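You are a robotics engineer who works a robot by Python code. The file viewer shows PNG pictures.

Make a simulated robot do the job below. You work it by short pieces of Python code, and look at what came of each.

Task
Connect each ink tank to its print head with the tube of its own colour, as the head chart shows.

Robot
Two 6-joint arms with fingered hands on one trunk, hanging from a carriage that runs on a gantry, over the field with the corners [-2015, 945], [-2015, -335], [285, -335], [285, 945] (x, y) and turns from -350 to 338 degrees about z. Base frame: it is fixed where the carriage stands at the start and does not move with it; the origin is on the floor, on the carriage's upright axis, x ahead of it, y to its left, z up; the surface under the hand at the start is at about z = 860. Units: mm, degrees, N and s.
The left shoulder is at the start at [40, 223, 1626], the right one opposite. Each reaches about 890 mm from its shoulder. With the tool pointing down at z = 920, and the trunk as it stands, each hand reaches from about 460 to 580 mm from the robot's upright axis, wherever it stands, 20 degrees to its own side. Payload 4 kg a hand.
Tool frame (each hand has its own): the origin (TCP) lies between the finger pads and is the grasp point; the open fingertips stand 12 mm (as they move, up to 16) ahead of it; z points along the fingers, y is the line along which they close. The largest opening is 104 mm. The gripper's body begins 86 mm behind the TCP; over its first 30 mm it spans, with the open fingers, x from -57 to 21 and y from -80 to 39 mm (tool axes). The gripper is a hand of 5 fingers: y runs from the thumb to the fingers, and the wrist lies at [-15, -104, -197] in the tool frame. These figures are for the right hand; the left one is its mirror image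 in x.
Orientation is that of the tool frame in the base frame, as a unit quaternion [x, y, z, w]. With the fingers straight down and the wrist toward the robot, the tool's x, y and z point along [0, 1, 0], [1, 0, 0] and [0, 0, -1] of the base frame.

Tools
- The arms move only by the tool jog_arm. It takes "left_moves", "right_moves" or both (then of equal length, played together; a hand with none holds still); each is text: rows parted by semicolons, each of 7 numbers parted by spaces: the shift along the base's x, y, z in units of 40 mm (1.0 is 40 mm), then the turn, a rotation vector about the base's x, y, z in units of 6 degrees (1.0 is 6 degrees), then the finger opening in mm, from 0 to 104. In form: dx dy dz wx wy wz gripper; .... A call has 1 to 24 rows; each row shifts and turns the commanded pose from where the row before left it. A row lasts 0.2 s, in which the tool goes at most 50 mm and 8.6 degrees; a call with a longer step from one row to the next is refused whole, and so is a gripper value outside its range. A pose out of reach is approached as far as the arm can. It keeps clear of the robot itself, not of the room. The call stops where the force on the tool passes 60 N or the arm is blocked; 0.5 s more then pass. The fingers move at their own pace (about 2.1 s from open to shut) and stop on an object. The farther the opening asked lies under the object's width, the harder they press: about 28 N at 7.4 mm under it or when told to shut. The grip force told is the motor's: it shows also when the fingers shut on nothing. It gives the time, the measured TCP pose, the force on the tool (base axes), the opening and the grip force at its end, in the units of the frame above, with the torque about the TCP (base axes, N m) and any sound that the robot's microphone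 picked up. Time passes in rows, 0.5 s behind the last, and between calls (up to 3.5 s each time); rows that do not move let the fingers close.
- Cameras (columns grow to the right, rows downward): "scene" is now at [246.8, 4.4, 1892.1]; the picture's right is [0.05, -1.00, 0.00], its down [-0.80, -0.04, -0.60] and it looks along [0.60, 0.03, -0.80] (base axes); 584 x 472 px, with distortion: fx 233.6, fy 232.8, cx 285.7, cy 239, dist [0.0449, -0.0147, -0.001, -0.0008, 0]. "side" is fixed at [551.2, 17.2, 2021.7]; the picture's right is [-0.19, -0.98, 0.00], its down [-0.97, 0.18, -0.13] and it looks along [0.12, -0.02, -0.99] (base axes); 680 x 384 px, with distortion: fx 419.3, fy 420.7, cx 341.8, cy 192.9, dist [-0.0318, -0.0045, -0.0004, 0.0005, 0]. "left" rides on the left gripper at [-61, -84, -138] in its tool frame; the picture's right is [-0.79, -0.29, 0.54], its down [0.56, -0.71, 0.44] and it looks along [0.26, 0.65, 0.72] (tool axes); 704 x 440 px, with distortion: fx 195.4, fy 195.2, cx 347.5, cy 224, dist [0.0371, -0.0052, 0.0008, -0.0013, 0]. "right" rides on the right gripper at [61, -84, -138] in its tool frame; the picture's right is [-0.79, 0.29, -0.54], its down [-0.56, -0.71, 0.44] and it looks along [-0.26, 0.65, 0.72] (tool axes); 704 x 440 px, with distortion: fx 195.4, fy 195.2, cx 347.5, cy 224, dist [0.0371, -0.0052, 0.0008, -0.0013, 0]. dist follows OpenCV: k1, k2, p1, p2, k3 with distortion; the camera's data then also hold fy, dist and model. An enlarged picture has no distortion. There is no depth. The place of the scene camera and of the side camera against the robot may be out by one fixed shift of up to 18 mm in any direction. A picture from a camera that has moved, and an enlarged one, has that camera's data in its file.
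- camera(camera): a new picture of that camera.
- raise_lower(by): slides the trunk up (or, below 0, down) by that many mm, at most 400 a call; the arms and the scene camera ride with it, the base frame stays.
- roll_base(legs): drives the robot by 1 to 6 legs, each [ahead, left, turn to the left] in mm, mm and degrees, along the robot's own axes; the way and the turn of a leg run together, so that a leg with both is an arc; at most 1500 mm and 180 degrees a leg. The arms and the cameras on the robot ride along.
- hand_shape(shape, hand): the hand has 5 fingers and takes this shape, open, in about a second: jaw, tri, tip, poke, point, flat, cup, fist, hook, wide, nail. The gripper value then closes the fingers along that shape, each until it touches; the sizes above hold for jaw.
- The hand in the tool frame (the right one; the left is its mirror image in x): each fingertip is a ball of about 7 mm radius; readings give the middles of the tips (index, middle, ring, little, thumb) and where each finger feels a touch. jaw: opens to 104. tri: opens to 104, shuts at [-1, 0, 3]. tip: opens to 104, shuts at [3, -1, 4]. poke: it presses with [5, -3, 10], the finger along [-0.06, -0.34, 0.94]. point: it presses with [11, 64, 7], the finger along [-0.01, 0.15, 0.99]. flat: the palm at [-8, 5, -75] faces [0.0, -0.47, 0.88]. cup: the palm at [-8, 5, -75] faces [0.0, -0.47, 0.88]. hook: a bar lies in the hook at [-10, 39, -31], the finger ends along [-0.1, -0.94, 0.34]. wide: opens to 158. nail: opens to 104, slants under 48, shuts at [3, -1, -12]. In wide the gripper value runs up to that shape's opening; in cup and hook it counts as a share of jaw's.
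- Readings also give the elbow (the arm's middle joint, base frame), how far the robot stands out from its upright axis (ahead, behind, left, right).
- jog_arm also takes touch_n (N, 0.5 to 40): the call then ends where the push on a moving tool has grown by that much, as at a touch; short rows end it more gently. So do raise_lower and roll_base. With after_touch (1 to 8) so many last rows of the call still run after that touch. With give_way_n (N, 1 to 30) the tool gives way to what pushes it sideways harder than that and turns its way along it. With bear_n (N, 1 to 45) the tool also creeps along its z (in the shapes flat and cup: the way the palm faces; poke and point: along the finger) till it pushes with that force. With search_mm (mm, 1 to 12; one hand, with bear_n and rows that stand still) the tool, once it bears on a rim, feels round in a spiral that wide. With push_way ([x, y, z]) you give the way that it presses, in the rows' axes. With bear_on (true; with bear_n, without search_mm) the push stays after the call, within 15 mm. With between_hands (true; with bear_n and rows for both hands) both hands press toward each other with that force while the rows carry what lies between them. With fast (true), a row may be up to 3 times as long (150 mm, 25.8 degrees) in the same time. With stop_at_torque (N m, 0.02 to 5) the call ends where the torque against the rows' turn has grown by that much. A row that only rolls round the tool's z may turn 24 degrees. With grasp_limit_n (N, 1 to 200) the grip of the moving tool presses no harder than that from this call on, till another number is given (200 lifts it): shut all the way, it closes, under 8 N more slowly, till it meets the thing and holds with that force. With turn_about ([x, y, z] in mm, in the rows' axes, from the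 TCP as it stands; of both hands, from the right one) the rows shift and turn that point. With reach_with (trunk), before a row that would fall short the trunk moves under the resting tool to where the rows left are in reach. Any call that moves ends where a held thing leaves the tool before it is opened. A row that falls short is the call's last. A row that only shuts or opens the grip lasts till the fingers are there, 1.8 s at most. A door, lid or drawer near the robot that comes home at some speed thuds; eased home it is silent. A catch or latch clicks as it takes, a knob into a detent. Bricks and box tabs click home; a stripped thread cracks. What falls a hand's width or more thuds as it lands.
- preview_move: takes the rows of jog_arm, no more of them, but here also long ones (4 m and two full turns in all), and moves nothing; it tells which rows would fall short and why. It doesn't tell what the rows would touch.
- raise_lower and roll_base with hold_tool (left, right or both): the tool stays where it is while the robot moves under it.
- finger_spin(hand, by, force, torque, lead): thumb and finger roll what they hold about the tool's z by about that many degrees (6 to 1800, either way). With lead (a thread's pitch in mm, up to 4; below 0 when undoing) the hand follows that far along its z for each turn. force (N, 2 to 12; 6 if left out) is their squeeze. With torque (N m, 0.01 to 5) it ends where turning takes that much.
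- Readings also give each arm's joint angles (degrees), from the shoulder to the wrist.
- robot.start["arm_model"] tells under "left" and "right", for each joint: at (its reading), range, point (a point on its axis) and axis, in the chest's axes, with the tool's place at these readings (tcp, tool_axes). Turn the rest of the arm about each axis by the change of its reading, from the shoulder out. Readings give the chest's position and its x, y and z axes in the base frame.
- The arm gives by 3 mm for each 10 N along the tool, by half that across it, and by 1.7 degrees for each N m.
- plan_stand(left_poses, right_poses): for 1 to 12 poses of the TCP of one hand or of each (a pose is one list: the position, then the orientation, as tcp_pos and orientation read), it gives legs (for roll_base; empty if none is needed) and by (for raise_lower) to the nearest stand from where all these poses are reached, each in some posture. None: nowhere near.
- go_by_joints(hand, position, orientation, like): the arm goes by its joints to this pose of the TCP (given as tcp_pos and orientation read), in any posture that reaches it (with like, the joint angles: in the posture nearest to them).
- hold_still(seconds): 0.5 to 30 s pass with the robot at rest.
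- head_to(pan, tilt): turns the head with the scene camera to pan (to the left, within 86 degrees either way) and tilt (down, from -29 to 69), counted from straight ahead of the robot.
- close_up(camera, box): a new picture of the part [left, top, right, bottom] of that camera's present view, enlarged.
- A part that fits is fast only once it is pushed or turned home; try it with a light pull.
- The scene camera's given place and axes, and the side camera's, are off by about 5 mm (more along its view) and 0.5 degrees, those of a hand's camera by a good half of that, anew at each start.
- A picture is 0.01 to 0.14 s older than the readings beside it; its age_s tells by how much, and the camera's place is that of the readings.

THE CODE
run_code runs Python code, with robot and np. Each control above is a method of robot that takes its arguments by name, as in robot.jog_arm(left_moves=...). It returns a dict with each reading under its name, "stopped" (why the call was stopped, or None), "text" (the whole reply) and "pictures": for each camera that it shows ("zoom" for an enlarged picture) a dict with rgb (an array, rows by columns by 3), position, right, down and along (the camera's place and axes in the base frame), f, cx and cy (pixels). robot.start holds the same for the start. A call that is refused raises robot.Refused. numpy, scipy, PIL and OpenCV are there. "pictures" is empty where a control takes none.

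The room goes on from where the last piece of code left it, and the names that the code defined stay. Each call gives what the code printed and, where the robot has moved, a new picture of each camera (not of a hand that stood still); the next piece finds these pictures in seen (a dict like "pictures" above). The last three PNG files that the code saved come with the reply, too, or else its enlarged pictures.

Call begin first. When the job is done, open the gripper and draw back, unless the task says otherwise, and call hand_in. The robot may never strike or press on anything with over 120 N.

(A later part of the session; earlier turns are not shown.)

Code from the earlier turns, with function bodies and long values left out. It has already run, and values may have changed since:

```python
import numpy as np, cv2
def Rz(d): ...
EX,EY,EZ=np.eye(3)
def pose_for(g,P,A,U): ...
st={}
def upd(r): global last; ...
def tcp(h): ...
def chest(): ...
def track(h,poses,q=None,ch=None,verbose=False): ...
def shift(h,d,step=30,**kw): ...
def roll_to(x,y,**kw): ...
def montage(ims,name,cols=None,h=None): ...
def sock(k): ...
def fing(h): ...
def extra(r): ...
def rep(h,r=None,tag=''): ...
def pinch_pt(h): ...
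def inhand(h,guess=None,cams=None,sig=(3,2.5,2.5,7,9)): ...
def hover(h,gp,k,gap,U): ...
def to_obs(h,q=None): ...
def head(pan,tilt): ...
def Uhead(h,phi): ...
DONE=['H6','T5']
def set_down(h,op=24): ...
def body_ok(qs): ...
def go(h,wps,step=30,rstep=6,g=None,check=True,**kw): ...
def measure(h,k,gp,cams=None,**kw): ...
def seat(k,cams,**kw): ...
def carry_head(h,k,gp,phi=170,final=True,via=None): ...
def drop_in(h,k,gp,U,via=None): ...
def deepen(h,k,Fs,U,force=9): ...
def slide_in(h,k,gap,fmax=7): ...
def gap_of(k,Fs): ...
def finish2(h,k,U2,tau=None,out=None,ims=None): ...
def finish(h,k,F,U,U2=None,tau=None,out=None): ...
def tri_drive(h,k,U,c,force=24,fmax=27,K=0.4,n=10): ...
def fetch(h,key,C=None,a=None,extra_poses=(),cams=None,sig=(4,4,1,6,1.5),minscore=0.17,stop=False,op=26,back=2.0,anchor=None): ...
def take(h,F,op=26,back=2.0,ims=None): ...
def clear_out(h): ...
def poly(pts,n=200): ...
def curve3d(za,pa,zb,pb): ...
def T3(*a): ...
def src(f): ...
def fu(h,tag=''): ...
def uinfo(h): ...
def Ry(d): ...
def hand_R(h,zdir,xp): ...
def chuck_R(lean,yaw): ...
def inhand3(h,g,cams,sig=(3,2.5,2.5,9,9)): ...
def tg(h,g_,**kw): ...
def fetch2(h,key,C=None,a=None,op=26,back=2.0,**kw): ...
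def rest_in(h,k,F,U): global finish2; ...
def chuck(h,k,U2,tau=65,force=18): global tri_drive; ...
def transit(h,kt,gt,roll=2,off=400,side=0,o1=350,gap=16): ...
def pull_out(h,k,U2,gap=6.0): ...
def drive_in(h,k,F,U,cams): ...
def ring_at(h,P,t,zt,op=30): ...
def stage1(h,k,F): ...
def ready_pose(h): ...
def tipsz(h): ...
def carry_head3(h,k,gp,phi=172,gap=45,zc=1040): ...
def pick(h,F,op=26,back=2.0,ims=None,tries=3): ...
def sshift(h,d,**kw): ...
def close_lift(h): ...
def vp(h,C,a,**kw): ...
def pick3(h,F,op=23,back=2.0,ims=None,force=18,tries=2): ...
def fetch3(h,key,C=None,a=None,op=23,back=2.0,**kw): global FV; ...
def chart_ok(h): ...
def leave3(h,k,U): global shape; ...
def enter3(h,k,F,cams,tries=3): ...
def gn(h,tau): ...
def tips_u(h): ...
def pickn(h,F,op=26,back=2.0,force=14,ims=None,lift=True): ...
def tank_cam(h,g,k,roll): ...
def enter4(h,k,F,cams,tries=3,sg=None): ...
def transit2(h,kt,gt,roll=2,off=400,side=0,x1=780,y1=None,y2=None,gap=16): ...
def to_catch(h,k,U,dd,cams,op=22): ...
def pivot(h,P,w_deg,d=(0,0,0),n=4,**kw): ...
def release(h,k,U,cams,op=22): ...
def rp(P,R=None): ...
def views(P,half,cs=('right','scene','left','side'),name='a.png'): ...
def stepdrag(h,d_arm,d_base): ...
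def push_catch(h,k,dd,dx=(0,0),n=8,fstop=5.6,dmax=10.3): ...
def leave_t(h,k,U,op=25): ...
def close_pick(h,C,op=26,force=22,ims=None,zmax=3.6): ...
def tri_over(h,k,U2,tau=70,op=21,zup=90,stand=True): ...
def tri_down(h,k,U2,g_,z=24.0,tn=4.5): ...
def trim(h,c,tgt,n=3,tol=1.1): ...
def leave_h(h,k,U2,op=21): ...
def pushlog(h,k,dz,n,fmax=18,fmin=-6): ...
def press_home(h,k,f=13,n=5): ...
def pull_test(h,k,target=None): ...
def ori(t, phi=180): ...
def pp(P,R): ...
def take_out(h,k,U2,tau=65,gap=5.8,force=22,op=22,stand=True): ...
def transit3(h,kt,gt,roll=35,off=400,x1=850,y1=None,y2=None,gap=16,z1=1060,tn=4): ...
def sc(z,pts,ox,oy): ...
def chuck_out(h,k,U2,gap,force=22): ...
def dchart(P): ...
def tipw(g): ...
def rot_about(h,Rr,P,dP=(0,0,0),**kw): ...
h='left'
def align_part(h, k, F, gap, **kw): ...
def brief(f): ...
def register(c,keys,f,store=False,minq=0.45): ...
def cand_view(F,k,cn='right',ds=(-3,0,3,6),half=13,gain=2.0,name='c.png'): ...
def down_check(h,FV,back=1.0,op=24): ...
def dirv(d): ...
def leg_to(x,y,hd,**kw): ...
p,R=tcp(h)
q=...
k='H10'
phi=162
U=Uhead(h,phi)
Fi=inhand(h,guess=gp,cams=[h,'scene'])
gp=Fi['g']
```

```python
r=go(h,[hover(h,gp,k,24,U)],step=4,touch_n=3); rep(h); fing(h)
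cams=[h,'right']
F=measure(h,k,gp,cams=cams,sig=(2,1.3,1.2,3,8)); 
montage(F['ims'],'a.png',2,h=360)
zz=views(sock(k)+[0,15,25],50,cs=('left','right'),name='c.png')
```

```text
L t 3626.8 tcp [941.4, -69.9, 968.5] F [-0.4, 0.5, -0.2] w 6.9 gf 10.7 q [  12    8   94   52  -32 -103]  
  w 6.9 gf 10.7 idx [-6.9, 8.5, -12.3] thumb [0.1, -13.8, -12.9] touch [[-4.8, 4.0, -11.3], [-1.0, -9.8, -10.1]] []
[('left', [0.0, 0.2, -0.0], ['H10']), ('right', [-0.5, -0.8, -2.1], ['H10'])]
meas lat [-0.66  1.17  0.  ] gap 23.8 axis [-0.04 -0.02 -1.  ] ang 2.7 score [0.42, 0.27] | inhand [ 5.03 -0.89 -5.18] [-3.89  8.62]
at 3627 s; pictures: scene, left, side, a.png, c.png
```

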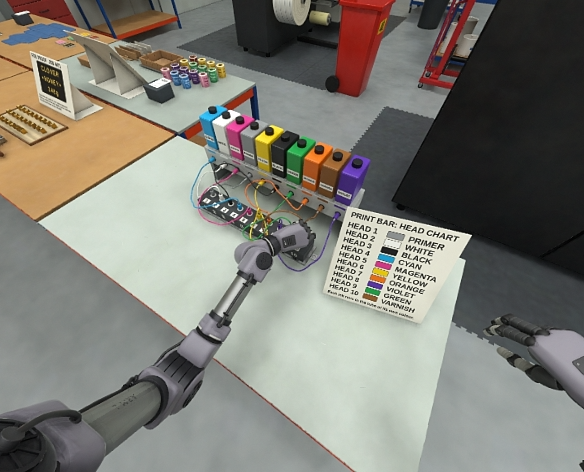

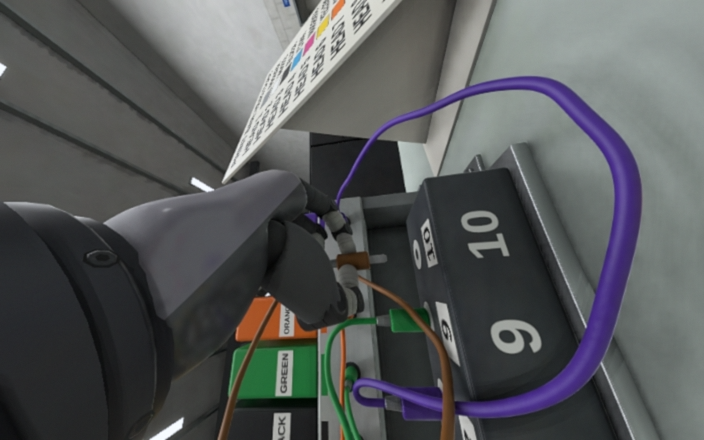

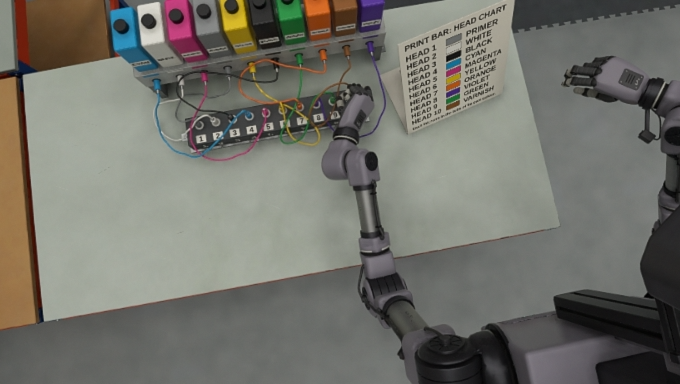

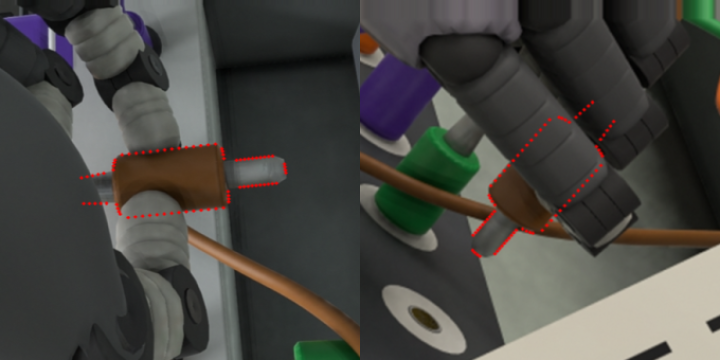

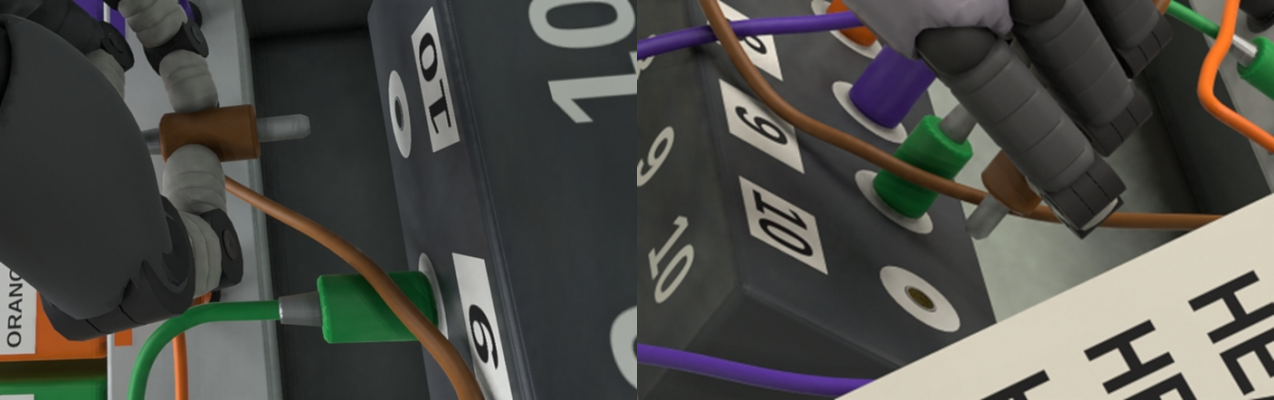

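```python
F,dd=enter4(h,k,F,cams,sg=(1.5,1,1,1.5,3)); print(dd); fing(h)
```

```text
[('left', [0.1, 0.3, 0.3], ['H10']), ('right', [-0.4, -0.8, -2.1], ['H10'])]
meas lat [ 1.28 -0.57  0.  ] gap 10.3 axis [-0.09  0.01 -1.  ] ang 5.1 score [0.35, 0.1] | inhand [ 5.87 -0.98 -5.05] [-5.67 13.03]
[('left', [0.0, 0.0, 0.0], []), ('right', [-0.5, -0.8, -2.1], ['H10'])]
meas lat [-3.38 -1.21  0.  ] gap 4.8 axis [-0.02  0.   -1.  ] ang 1.3 score [0.4, 0.09] | inhand [ 3.29  0.6  -2.64] [-6.57 14.39]
[('left', [0.0, 0.0, 0.0], []), ('right', [-0.5, -0.8, -2.1], ['H10'])]
meas lat [0.28 1.2  0.  ] gap 1.5 axis [-0.   -0.01 -1.  ] ang 0.6 score [0.34, 0.09] | inhand [ 4.99 -1.3  -3.12] [-5.58 14.57]
[('left', [0.0, 0.0, 0.0], []), ('right', [-0.4, -0.9, -2.2], ['H10'])]
meas lat [-0.7  -0.53  0.  ] gap 6.6 axis [ 0.  0. -1.] ang 0.2 score [0.4, 0.11] | inhand [ 3.97 -0.04 -3.22] [-5.63 14.57]
entry 0.4 L t 3633.0 tcp [942.0, -71.0, 944.8] F [-0.4, 0.3, 0.2] w 7.0 gf 10.9 q [  10   10   88   78  -24 -132] touch row 11 
[('left', [0.0, 0.0, 0.0], []), ('right', [-0.4, -0.8, -2.1], ['H10'])]
meas lat [-0.63 -0.65  0.  ] gap -0.3 axis [ 0. -0. -1.] ang 0.2 score [0.3, 0.1] | inhand [ 3.74 -0.39 -2.93] [-5.48 14.5 ]
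[('left', [0.0, 0.0, 0.0], []), ('right', [-0.4, -0.8, -2.1], ['H10'])]
meas lat [ 0.46 -0.18  0.  ] gap 2.9 axis [-0.01 -0.01 -1.  ] ang 0.6 score [0.36, 0.09] | inhand [ 6.68  0.77 -3.83] [-5.55 15.12]
entry 1.4 L t 3635.7 tcp [943.0, -70.7, 946.2] F [-0.3, 0.5, 0.6] w 6.9 gf 13.1 q [  10   10   88   78  -24 -132] touch row 7  
[('left', [0.0, 0.0, 0.0], []), ('right', [-0.4, -0.8, -2.1], ['H10'])]
meas lat [2.26 0.92 0.  ] gap -0.1 axis [ 0.02 -0.01 -1.  ] ang 1.5 score [0.28, 0.08] | inhand [ 5.25 -1.55 -4.33] [-4.67 13.69]
[('left', [0.0, 0.0, 0.0], []), ('right', [-0.4, -0.9, -2.1], ['H10'])]
meas lat [-0.19 -0.01  0.  ] gap 4.3 axis [ 0.01  0.01 -1.  ] ang 0.9 score [0.38, 0.09] | inhand [ 4.96 -0.52 -4.4 ] [-5.44 12.86]
entry 3.6 L t 3639.4 tcp [940.6, -70.9, 942.2] F [-0.4, -0.1, 1.2] w 6.8 gf 12.3 q [  10   10   89   73  -25 -128] touch row 11 
[('left', [0.0, 0.0, 0.0], []), ('right', [-0.4, -0.8, -2.1], ['H10'])]
meas lat [-0.79 -0.62  0.  ] gap -2.8 axis [ 0.02  0.   -1.  ] ang 0.9 score [0.27, 0.13] | inhand [ 4.03  0.15 -3.76] [-4.55 12.62]
3.155206470226517
  w 6.8 gf 12.3 idx [-6.9, 8.5, -12.3] thumb [0.1, -13.8, -12.9] touch [[-4.1, 4.2, -8.9], [-1.5, -9.6, -9.3]] []
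at 3639 s; pictures: scene, left, side, a.png
```

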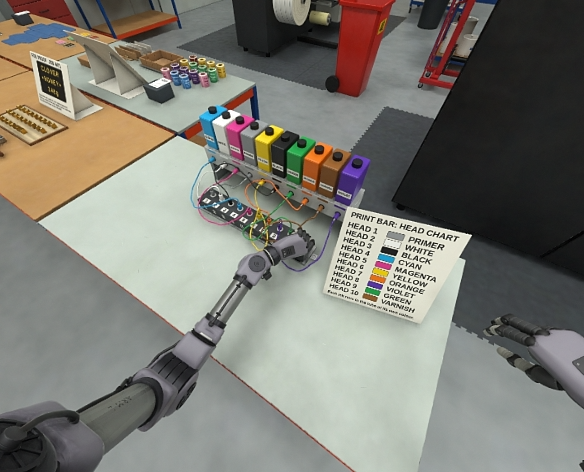

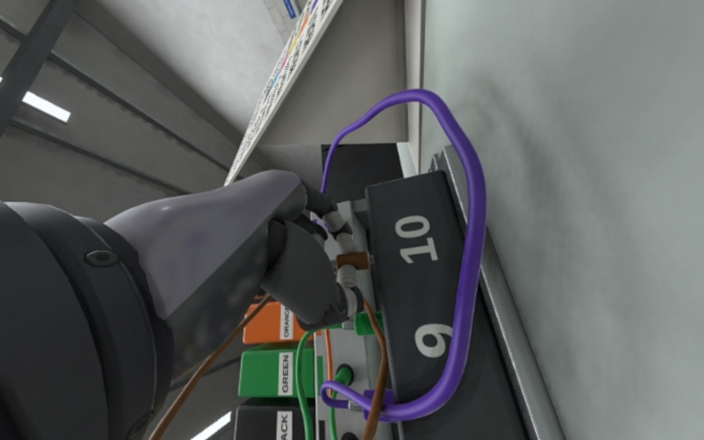

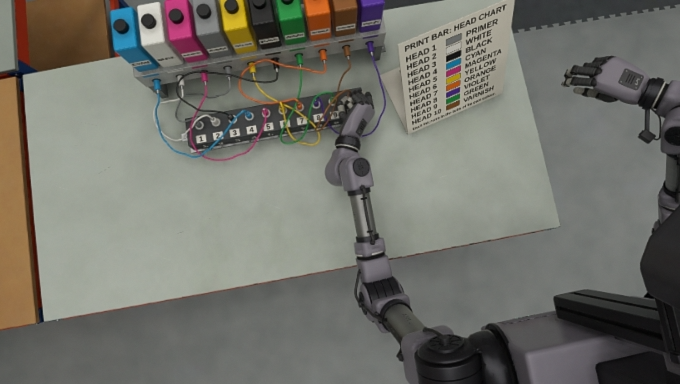

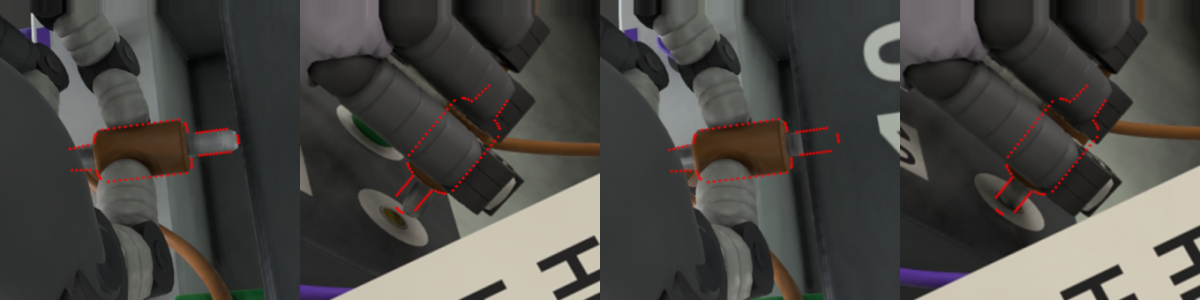

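```python
tg(h,0,grasp_limit_n=13)
d=push_catch(h,k,dd-0.5,n=9); print(d); fing(h)
F2=measure(h,k,F['g'],cams=cams,sig=(1.5,1,1,1.5,3)); montage(F2['ims'],'c.png',h=330)
```

```text
d 2.8 [940.6 -70.8 942.5] [-0.6, -0.1, 1.6] [ 26. -21.   0.] 5.8 6.9
  d 3.8 [940.6 -70.2 941.5] [-1.0, -0.1, 3.1] [20. 17.  0.] 13.1 7.0
  d 3.6 [941.1 -69.9 941.7] [-0.7, 0.1, 3.8] [27.  9.  0.] 12.7 7.2
  d 6.6 [940.9 -71.  938.7] [-0.1, 0.6, 2.9] [ 18. -24.   0.] 12.7 7.2
  d 7.1 [941.3 -70.8 938.2] [-1.6, -0.1, 3.8] [ 19. -44.   0.] 13.0 7.2
  d 8.1 [942.8 -71.6 937.2] [-0.6, 0.8, 4.8] [-37.  -1.   0.] 12.9 7.2
  d 8.5 [942.7 -71.8 936.8] [-0.1, 0.0, 5.6] [34. 46.  0.] 13.3 7.2
  d 9.9 [942.7 -71.7 935.4] [-1.1, 0.9, 8.6] [  5. -27.   0.] 13.0 7.2
9.855206470226562
  w 7.2 gf 13.0 idx [-6.9, 8.5, -12.3] thumb [0.2, -13.8, -14.2] touch [[-3.6, 4.2, -8.7], [-1.9, -9.2, -7.8]] []
[('left', [0.0, 0.0, 0.0], []), ('right', [-0.4, -0.9, -2.2], ['H10'])]
meas lat [ 0.15 -0.5   0.  ] gap -7.7 axis [-0.02  0.   -1.  ] ang 1.1 score [0.17, 0.08] | inhand [ 2.11 -0.65 -4.25] [-5.28 14.75]
at 3648 s; pictures: scene, left, side, c.png
```

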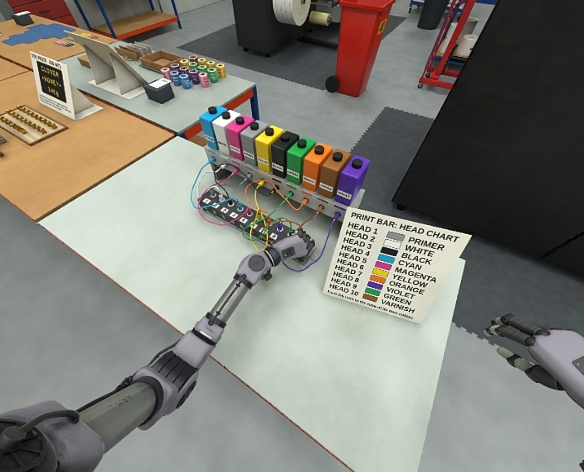

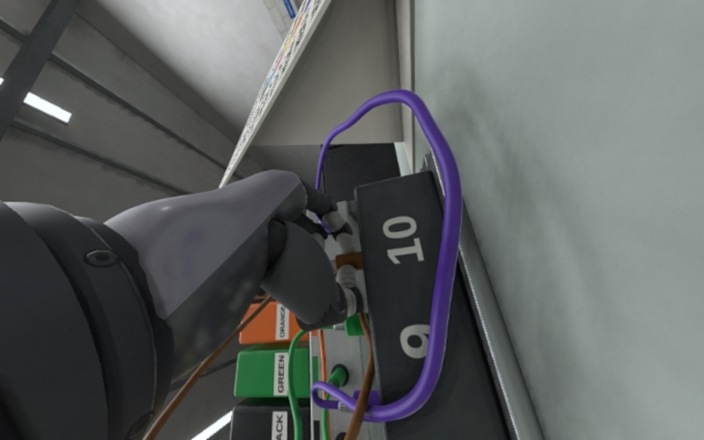

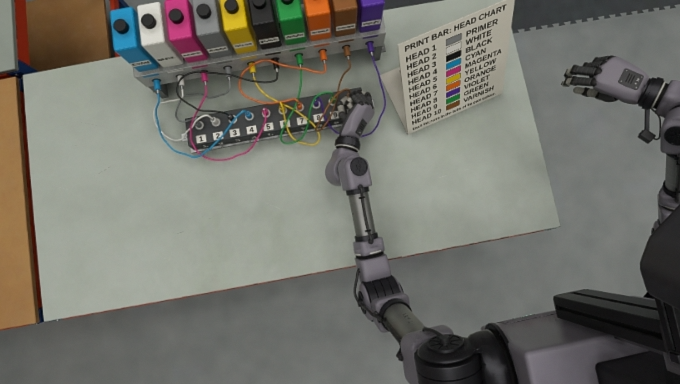

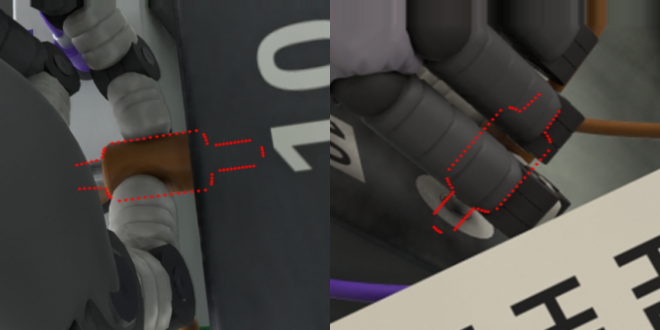

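```python
Fs=release(h,k,U,cams,op=19); g0=(Fs['C']-sock(k))[2]-13; print(g0)
if 3.5<g0<8 and np.linalg.norm((Fs['C']-sock(k))[:2])<3.5:
    U2=Uhead(h,160)
    g_=tri_over(h,k,U2,tau=68,op=22)
    zz=views(sock(k)+[0,0,50],70,cs=('left','scene','right'),name='b.png')
```

```text
open L t 3650.5 tcp [940.3, -71.8, 934.1] F [0.0, 0.5, 0.2] w 19.9 gf 0.0 q [  10   10   87   76  -24 -132]  
 L t 3652.0 tcp [935.1, -73.4, 947.4] F [0.6, 0.1, -0.1] w 19.9 gf 0.0 q [   9   10   91   71  -25 -126]  
 L t 3653.5 tcp [921.0, -78.5, 957.8] F [0.1, 0.4, 1.1] w 19.9 gf 0.1 q [   6    9   96   65  -26 -120]  
H10 shoulder gap 5.6 lat [-0.98 -1.87  0.  ] axis [ 0.   -0.01 -1.  ] [0.36, 0.21]
5.590803209751243
stand 0.0 280 -333 [[33, 8, 78, 36, -80, -76], [36, 8, 85, 36, -88, -71]]
over L t 3662.4 tcp [924.8, -75.2, 1006.8] F [1.1, 0.0, 0.2] w 23.6 gf 0.0 q [ 35   8  87  36 -89 -70]  
  w 23.6 gf 0.0 idx [-6.7, 18.2, 3.9] thumb [0.2, -18.7, 2.3] touch None
at 3662 s; pictures: scene, left, side, a.png, b.png
```

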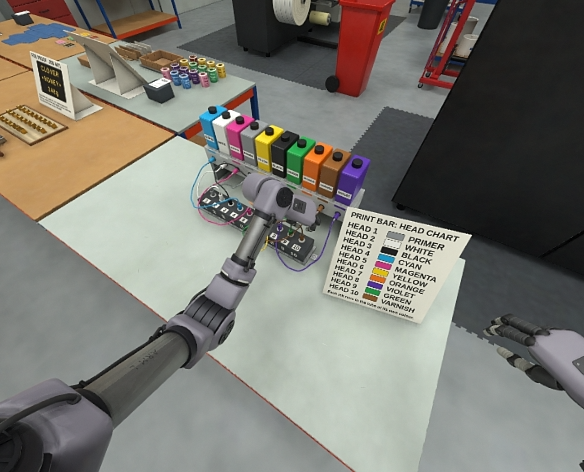

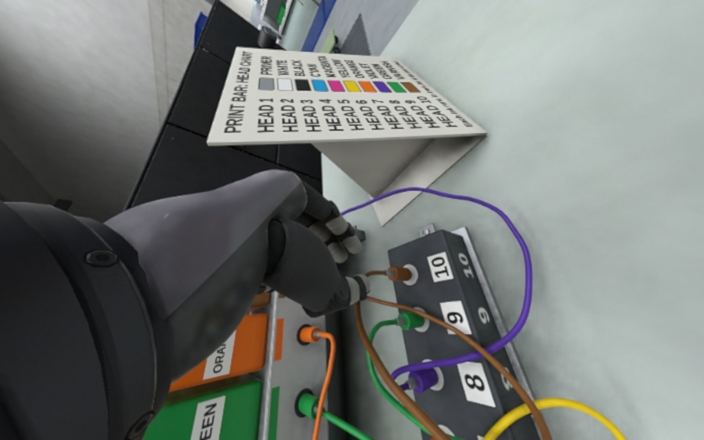

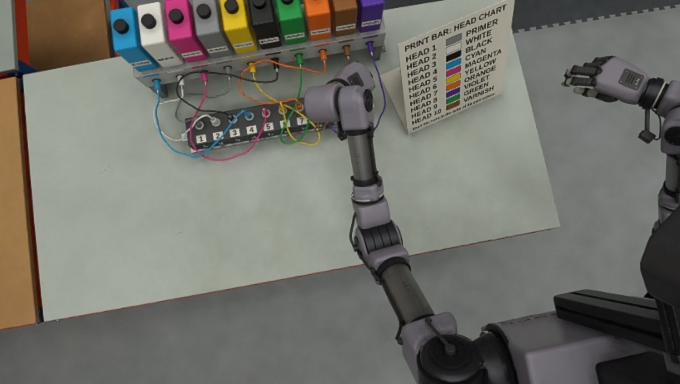

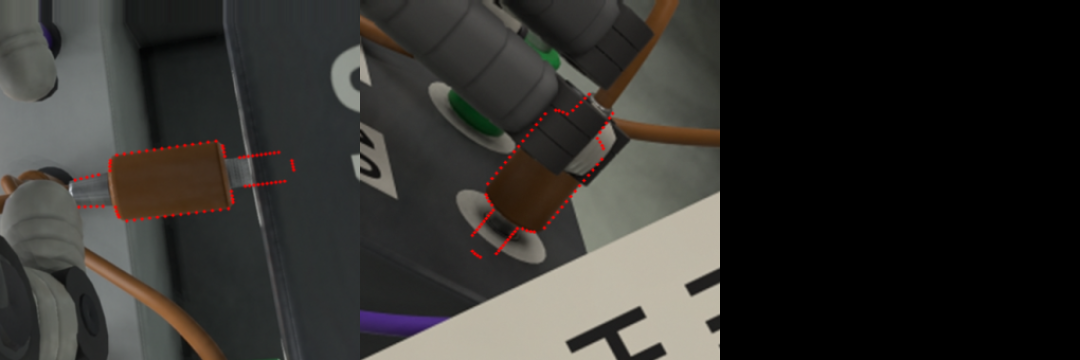

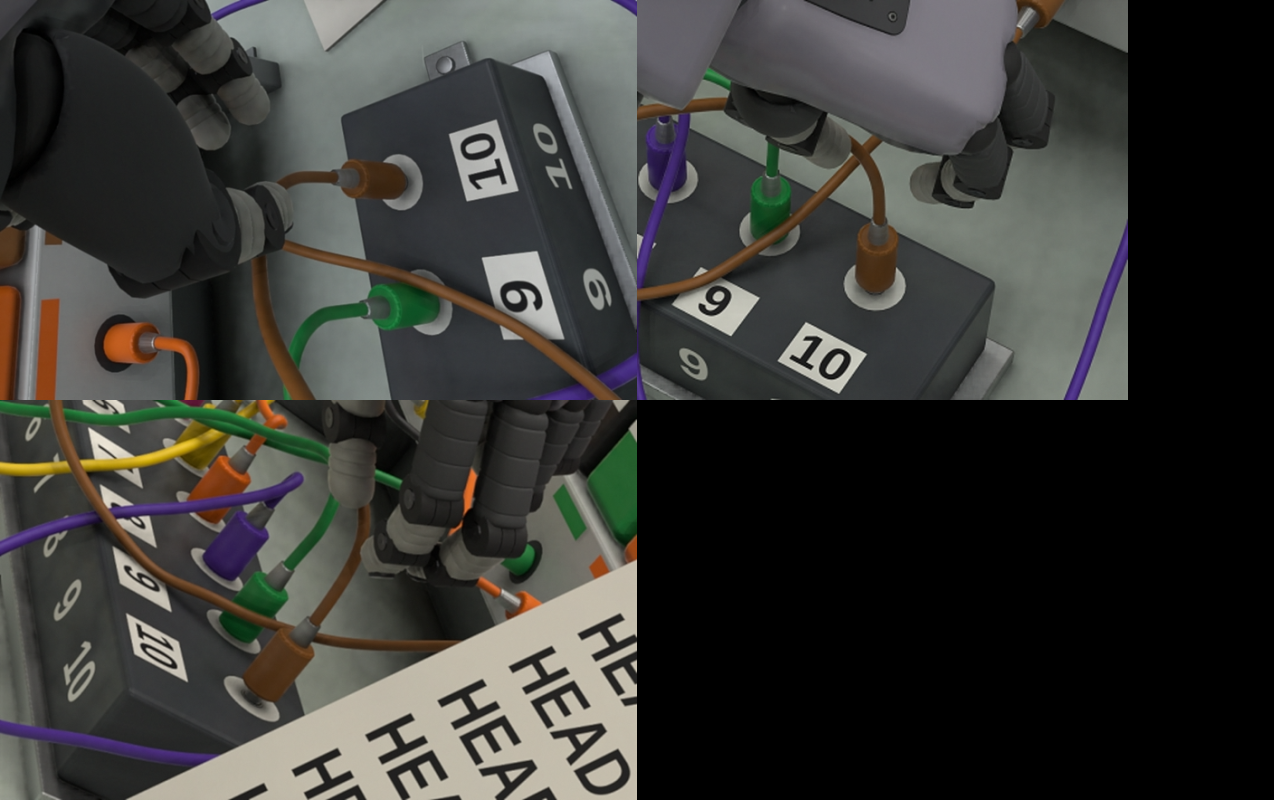

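```python
S=sock(k)
r=go(h,[pose_for(g_,S+[-15,-3,90],-EZ,U2),pose_for(g_,S+[-15,-3,54],-EZ,U2)],step=5,touch_n=4); rep(h)
e=tri_down(h,k,U2,g_,z=24.0); assert e is not None
e=trim(h,g_[0],sock(k)+[0,0,24]); fing(h)
zz=views(sock(k)+[0,0,30],40,cs=('left','right','scene'),name='c.png')
```

```text
L t 3664.9 tcp [914.7, -73.9, 971.8] F [0.4, 0.0, 0.6] w 21.7 gf 0.1 q [ 32   8  86  36 -86 -72]  
48 L t 3666.2 tcp [929.4, -73.4, 965.3] F [0.4, -0.8, 1.3] w 21.7 gf 0.1 q [ 34   8  81  36 -83 -74]  
at grip L t 3669.7 tcp [930.6, -72.9, 942.3] F [-1.0, -0.2, 0.7] w 21.7 gf 0.0 q [ 33   7  78  36 -80 -76]  
  e [-0.02 -0.24  0.91] None
  trim [-0.  -0.2  0.9] [-1.0, -0.2, 0.7]
  w 21.7 gf 0.0 idx [-6.7, 18.2, 3.9] thumb [0.0, -19.3, 2.6] touch None
at 3670 s; pictures: scene, left, side, c.png
```

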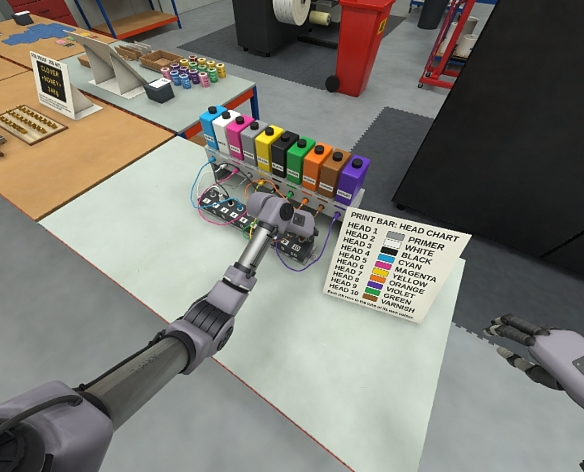

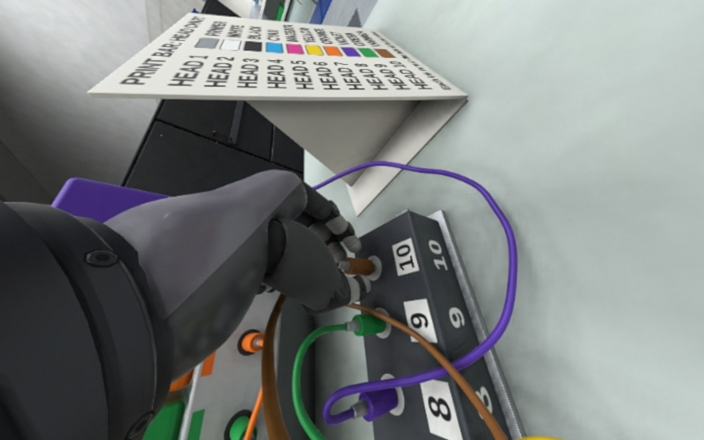

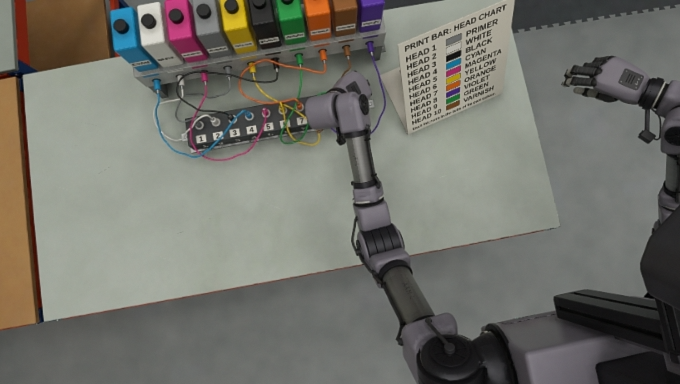

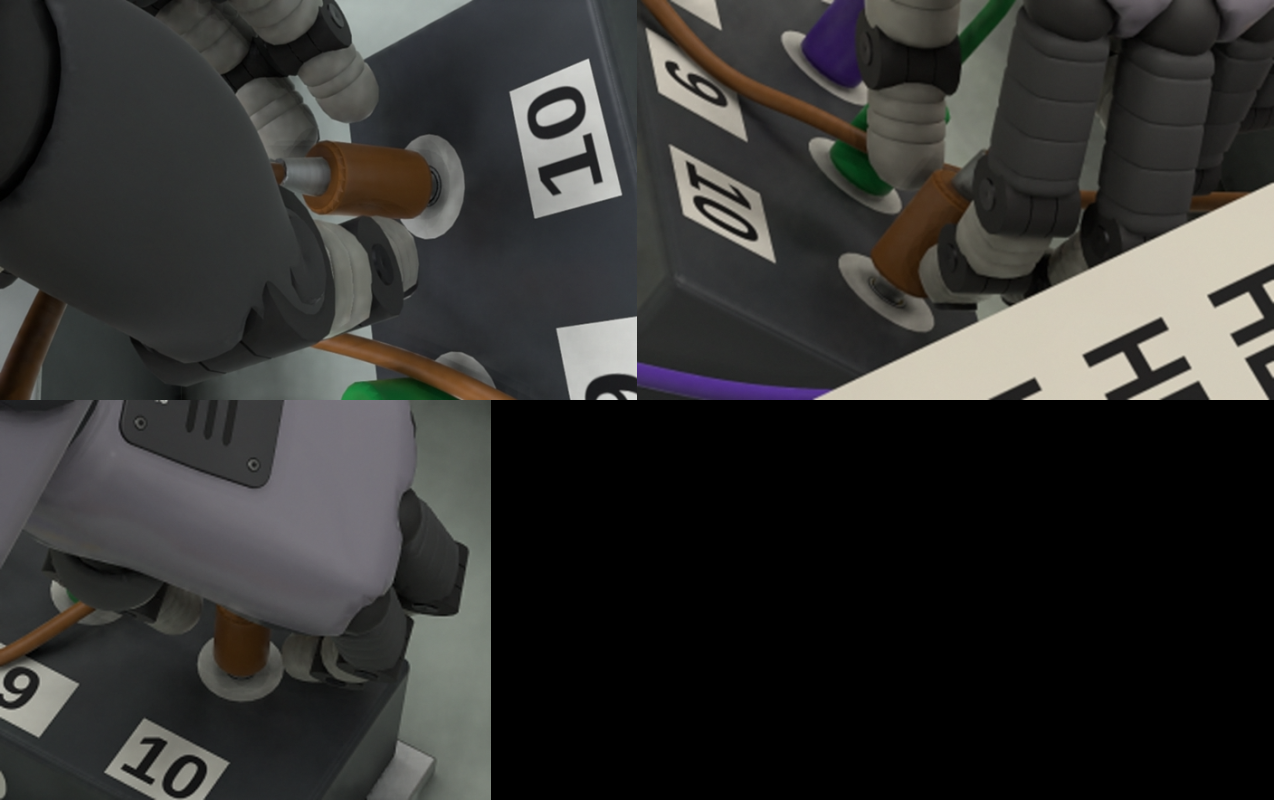

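```python
ok=tri_drive(h,k,U2,g_[0]); print(ok)
if ok: press_home(h,k,f=11); DONE.append(k)
zz=views(sock(k)+[0,0,25],35,cs=('left','right','scene'),name='c.png')
```

```text
push fa 11.7 fu 3.9 ft -1.3 | back 22.1 u -0.7 t -0.1 | Mu 43 Mt -35 | th [0.9, -11.4, 3.0] touch xx--x gf 24  
  push fa 8.8 fu 4.0 ft -0.2 | back 19.8 u -1.3 t 1.0 | Mu 28 Mt -55 | th [0.9, -11.4, 3.0] touch xx--x gf 24 ['heard: snap'] 
True
  home f 12.4 [];  eased 7.5
at 3677 s; pictures: scene, left, side, c.png
```

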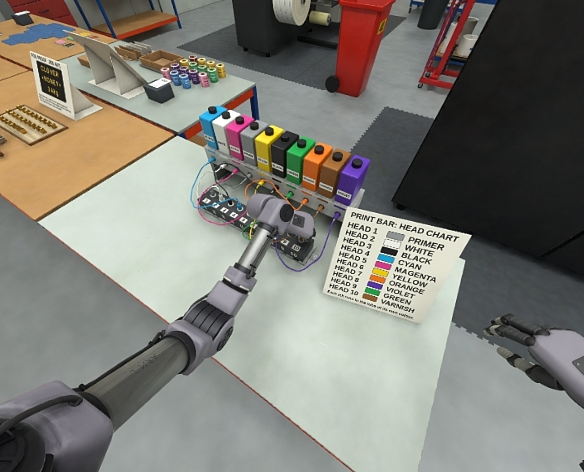

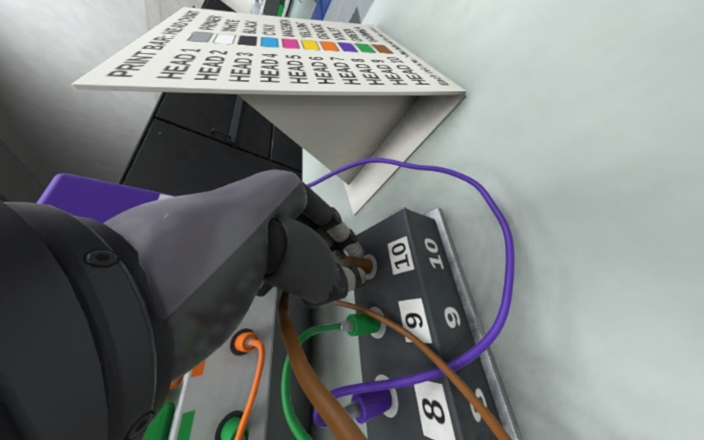

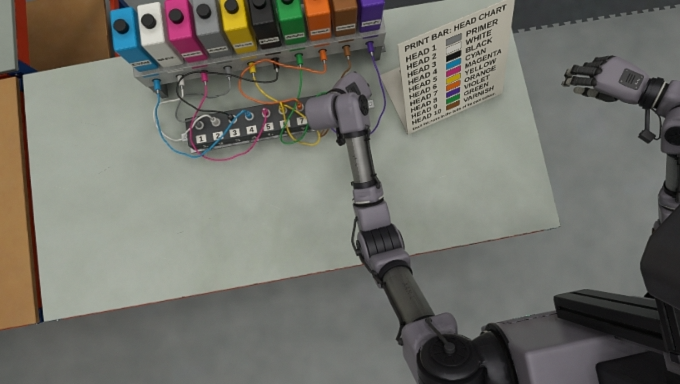

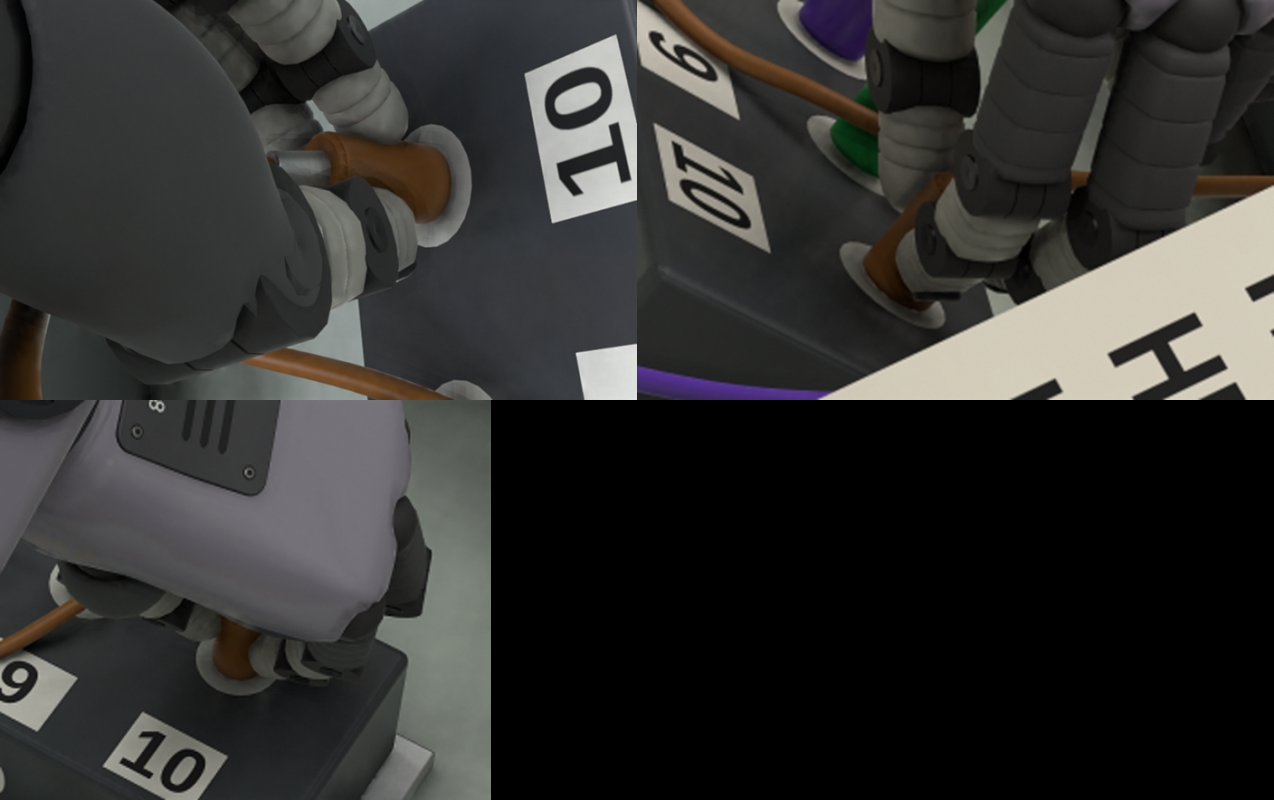

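```python
s_=leave_h(h,k,U2,op=21); print(s_)
if not s_:
    zz=views(sock(k)+[0,30,60],110,cs=('left','right'),name='c.png')
```

```text
open L t 3679.0 tcp [931.0, -71.4, 937.4] F [0.6, -0.2, 0.1] w 21.1 gf 0.0 q [ 33   7  77  36 -79 -76]  
 L t 3681.0 tcp [930.1, -71.0, 962.6] F [-0.5, 0.0, 0.5] w 21.1 gf 0.1 q [ 34   8  81  36 -83 -74]  
H10 shoulder gap -0.2 lat [ 0.16 -0.24  0.  ] axis [ 0.    0.02 -1.  ] [0.37, 0.3]
 L t 3682.8 tcp [930.1, -71.9, 997.8] F [-0.1, -0.2, 0.0] w 21.0 gf 0.1 q [ 35   8  84  36 -87 -71]  
 L t 3684.9 tcp [921.2, -74.5, 1039.1] F [-0.6, 0.1, -0.1] w 21.0 gf 0.1 q [ 36   8  90  36 -93 -67]  
None
at 3685 s; pictures: scene, left, side, a.png, c.png
```

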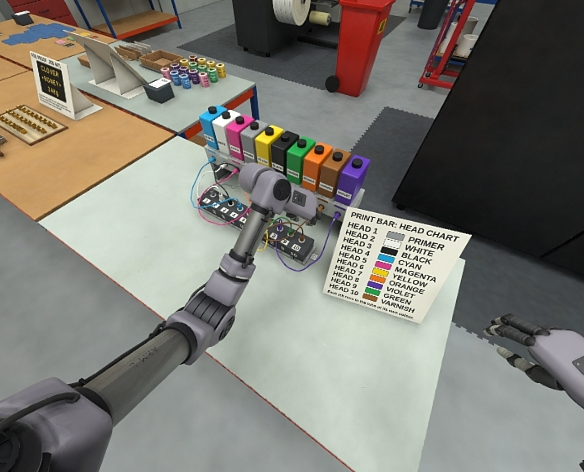

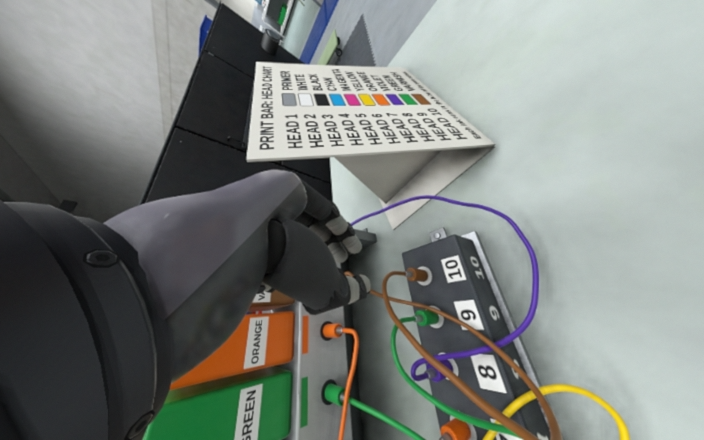

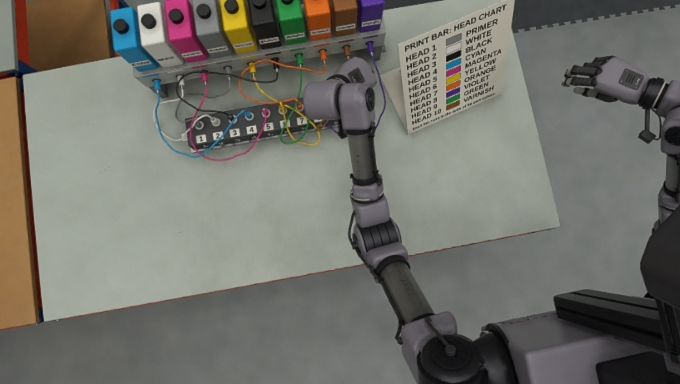

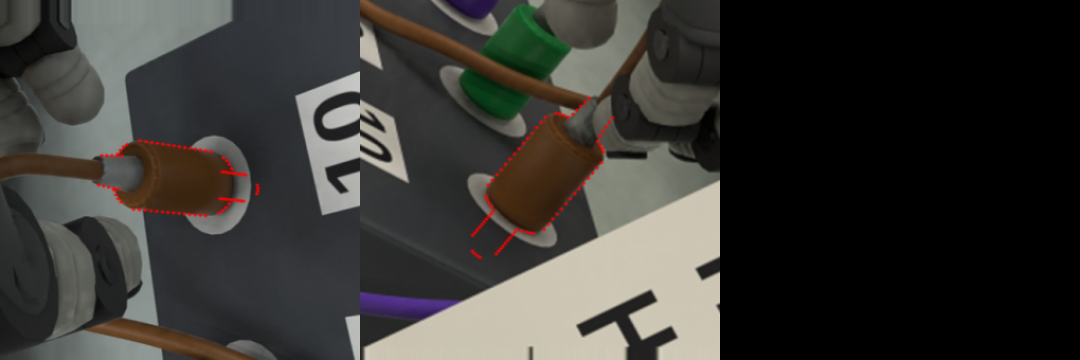

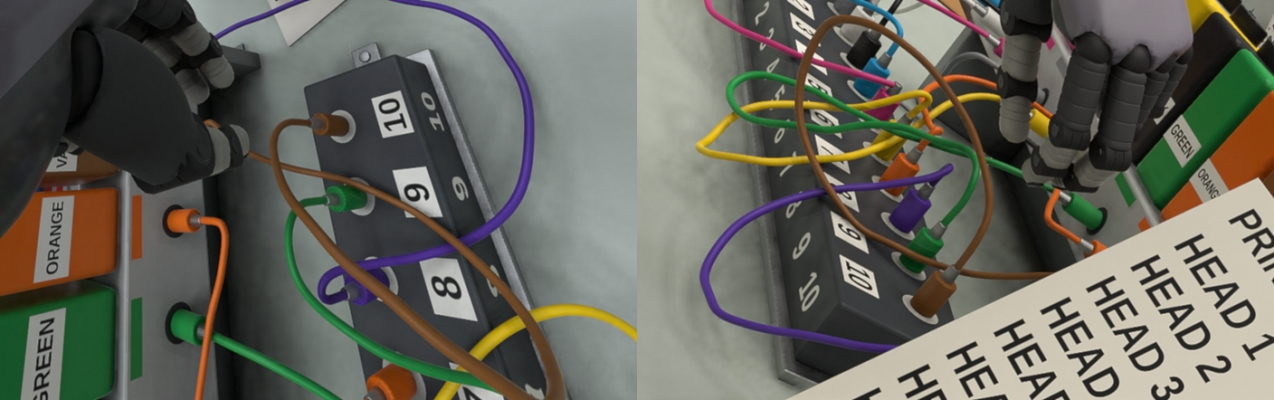

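```python
h='left'
print(tcp(h), pinch_pt(h))
r=shift(h,[-10,0,80],step=10,touch_n=4)
print(r['stopped'] if isinstance(r,dict) else r)
print(tcp(h)[0])
```

```text
(array([ 921.2,  -74.5, 1039.1]), array([[ 0.87,  0.35,  0.35],
       [ 0.32, -0.94,  0.13],
       [ 0.38,  0.  , -0.93]])) [ 913.06  -76.43 1049.43]
None
[ 910.3  -74.2 1116.7]
at 3689 s; pictures: scene, left, side
```

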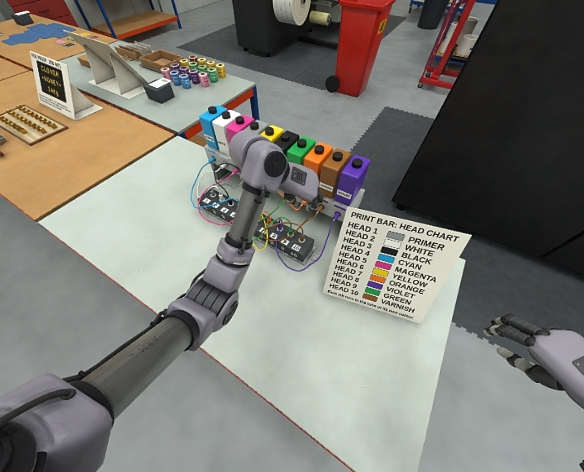

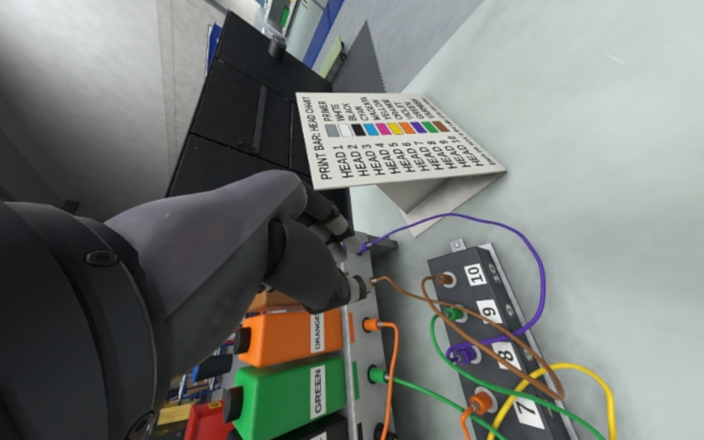

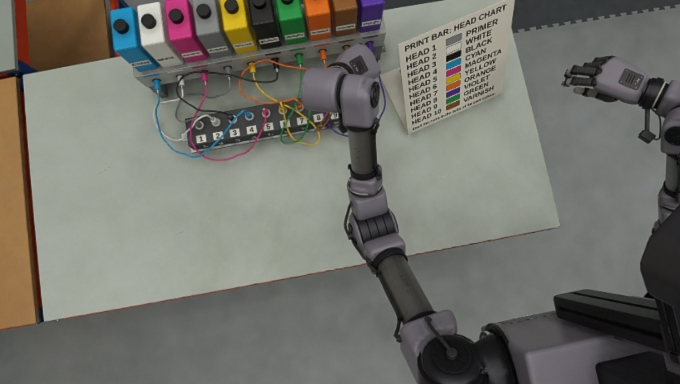

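```python
clear_out('left')
print(tcp('left')[0], tcp('right')[0], chest()[0])
```

```text
obs L t 3693.0 tcp [790.1, -97.8, 1086.8] F [-0.5, -0.7, 0.1] w 21.0 gf 0.0 q [ 14  23 126  43 -89  50]  
[ 790.1  -97.8 1086.8] [ 802.  -559.2 1116.5] [ 279.5 -332.7 1344.3]
at 3693 s; pictures: scene, left, side
```

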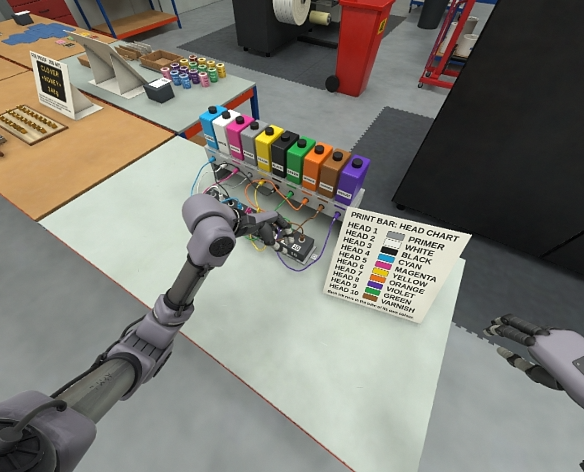

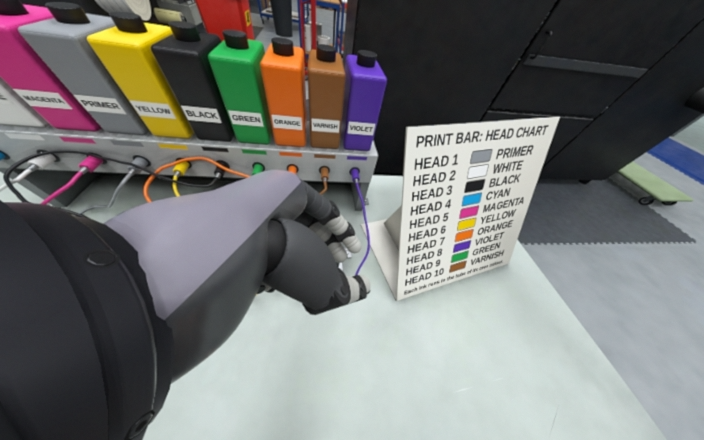

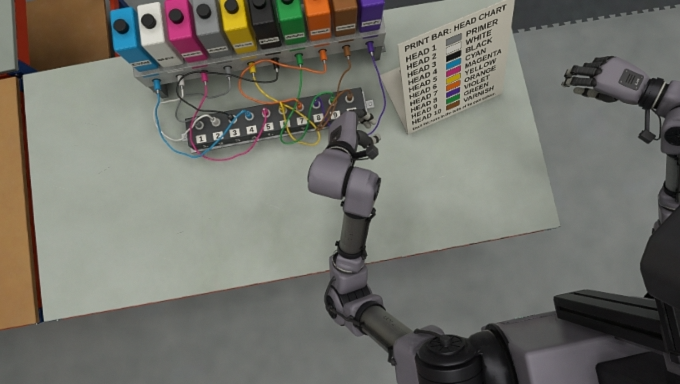

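```python
roll_to(90,-333)
to_obs('left')
print(tcp('left')[0], tcp('right')[0], chest()[0])
roll_to(90,135)
print(tcp('left')[0], tcp('right')[0], chest()[0])
```

```text
rolled [88.4, -331.7, 1344.6] [91.5, -333.4, -0.2] None []
obs L t 3698.5 tcp [609.2, -103.8, 1116.8] F [0.7, -0.3, 0.4] w 21.0 gf 0.1 q [ 14  33 126  67 -71 -27]  
[ 609.2 -103.8 1116.8] [ 610.2 -562.  1117.6] [  88.1 -331.7 1344.6]
rolled [94.7, 142.0, 1344.7] [95.0, 147.2, -0.6] None []
[ 616.6  364.3 1117.2] [ 613.2  -92.9 1117.7] [  94.7  142.  1344.7]
at 3701 s; pictures: scene, right, left, side
```

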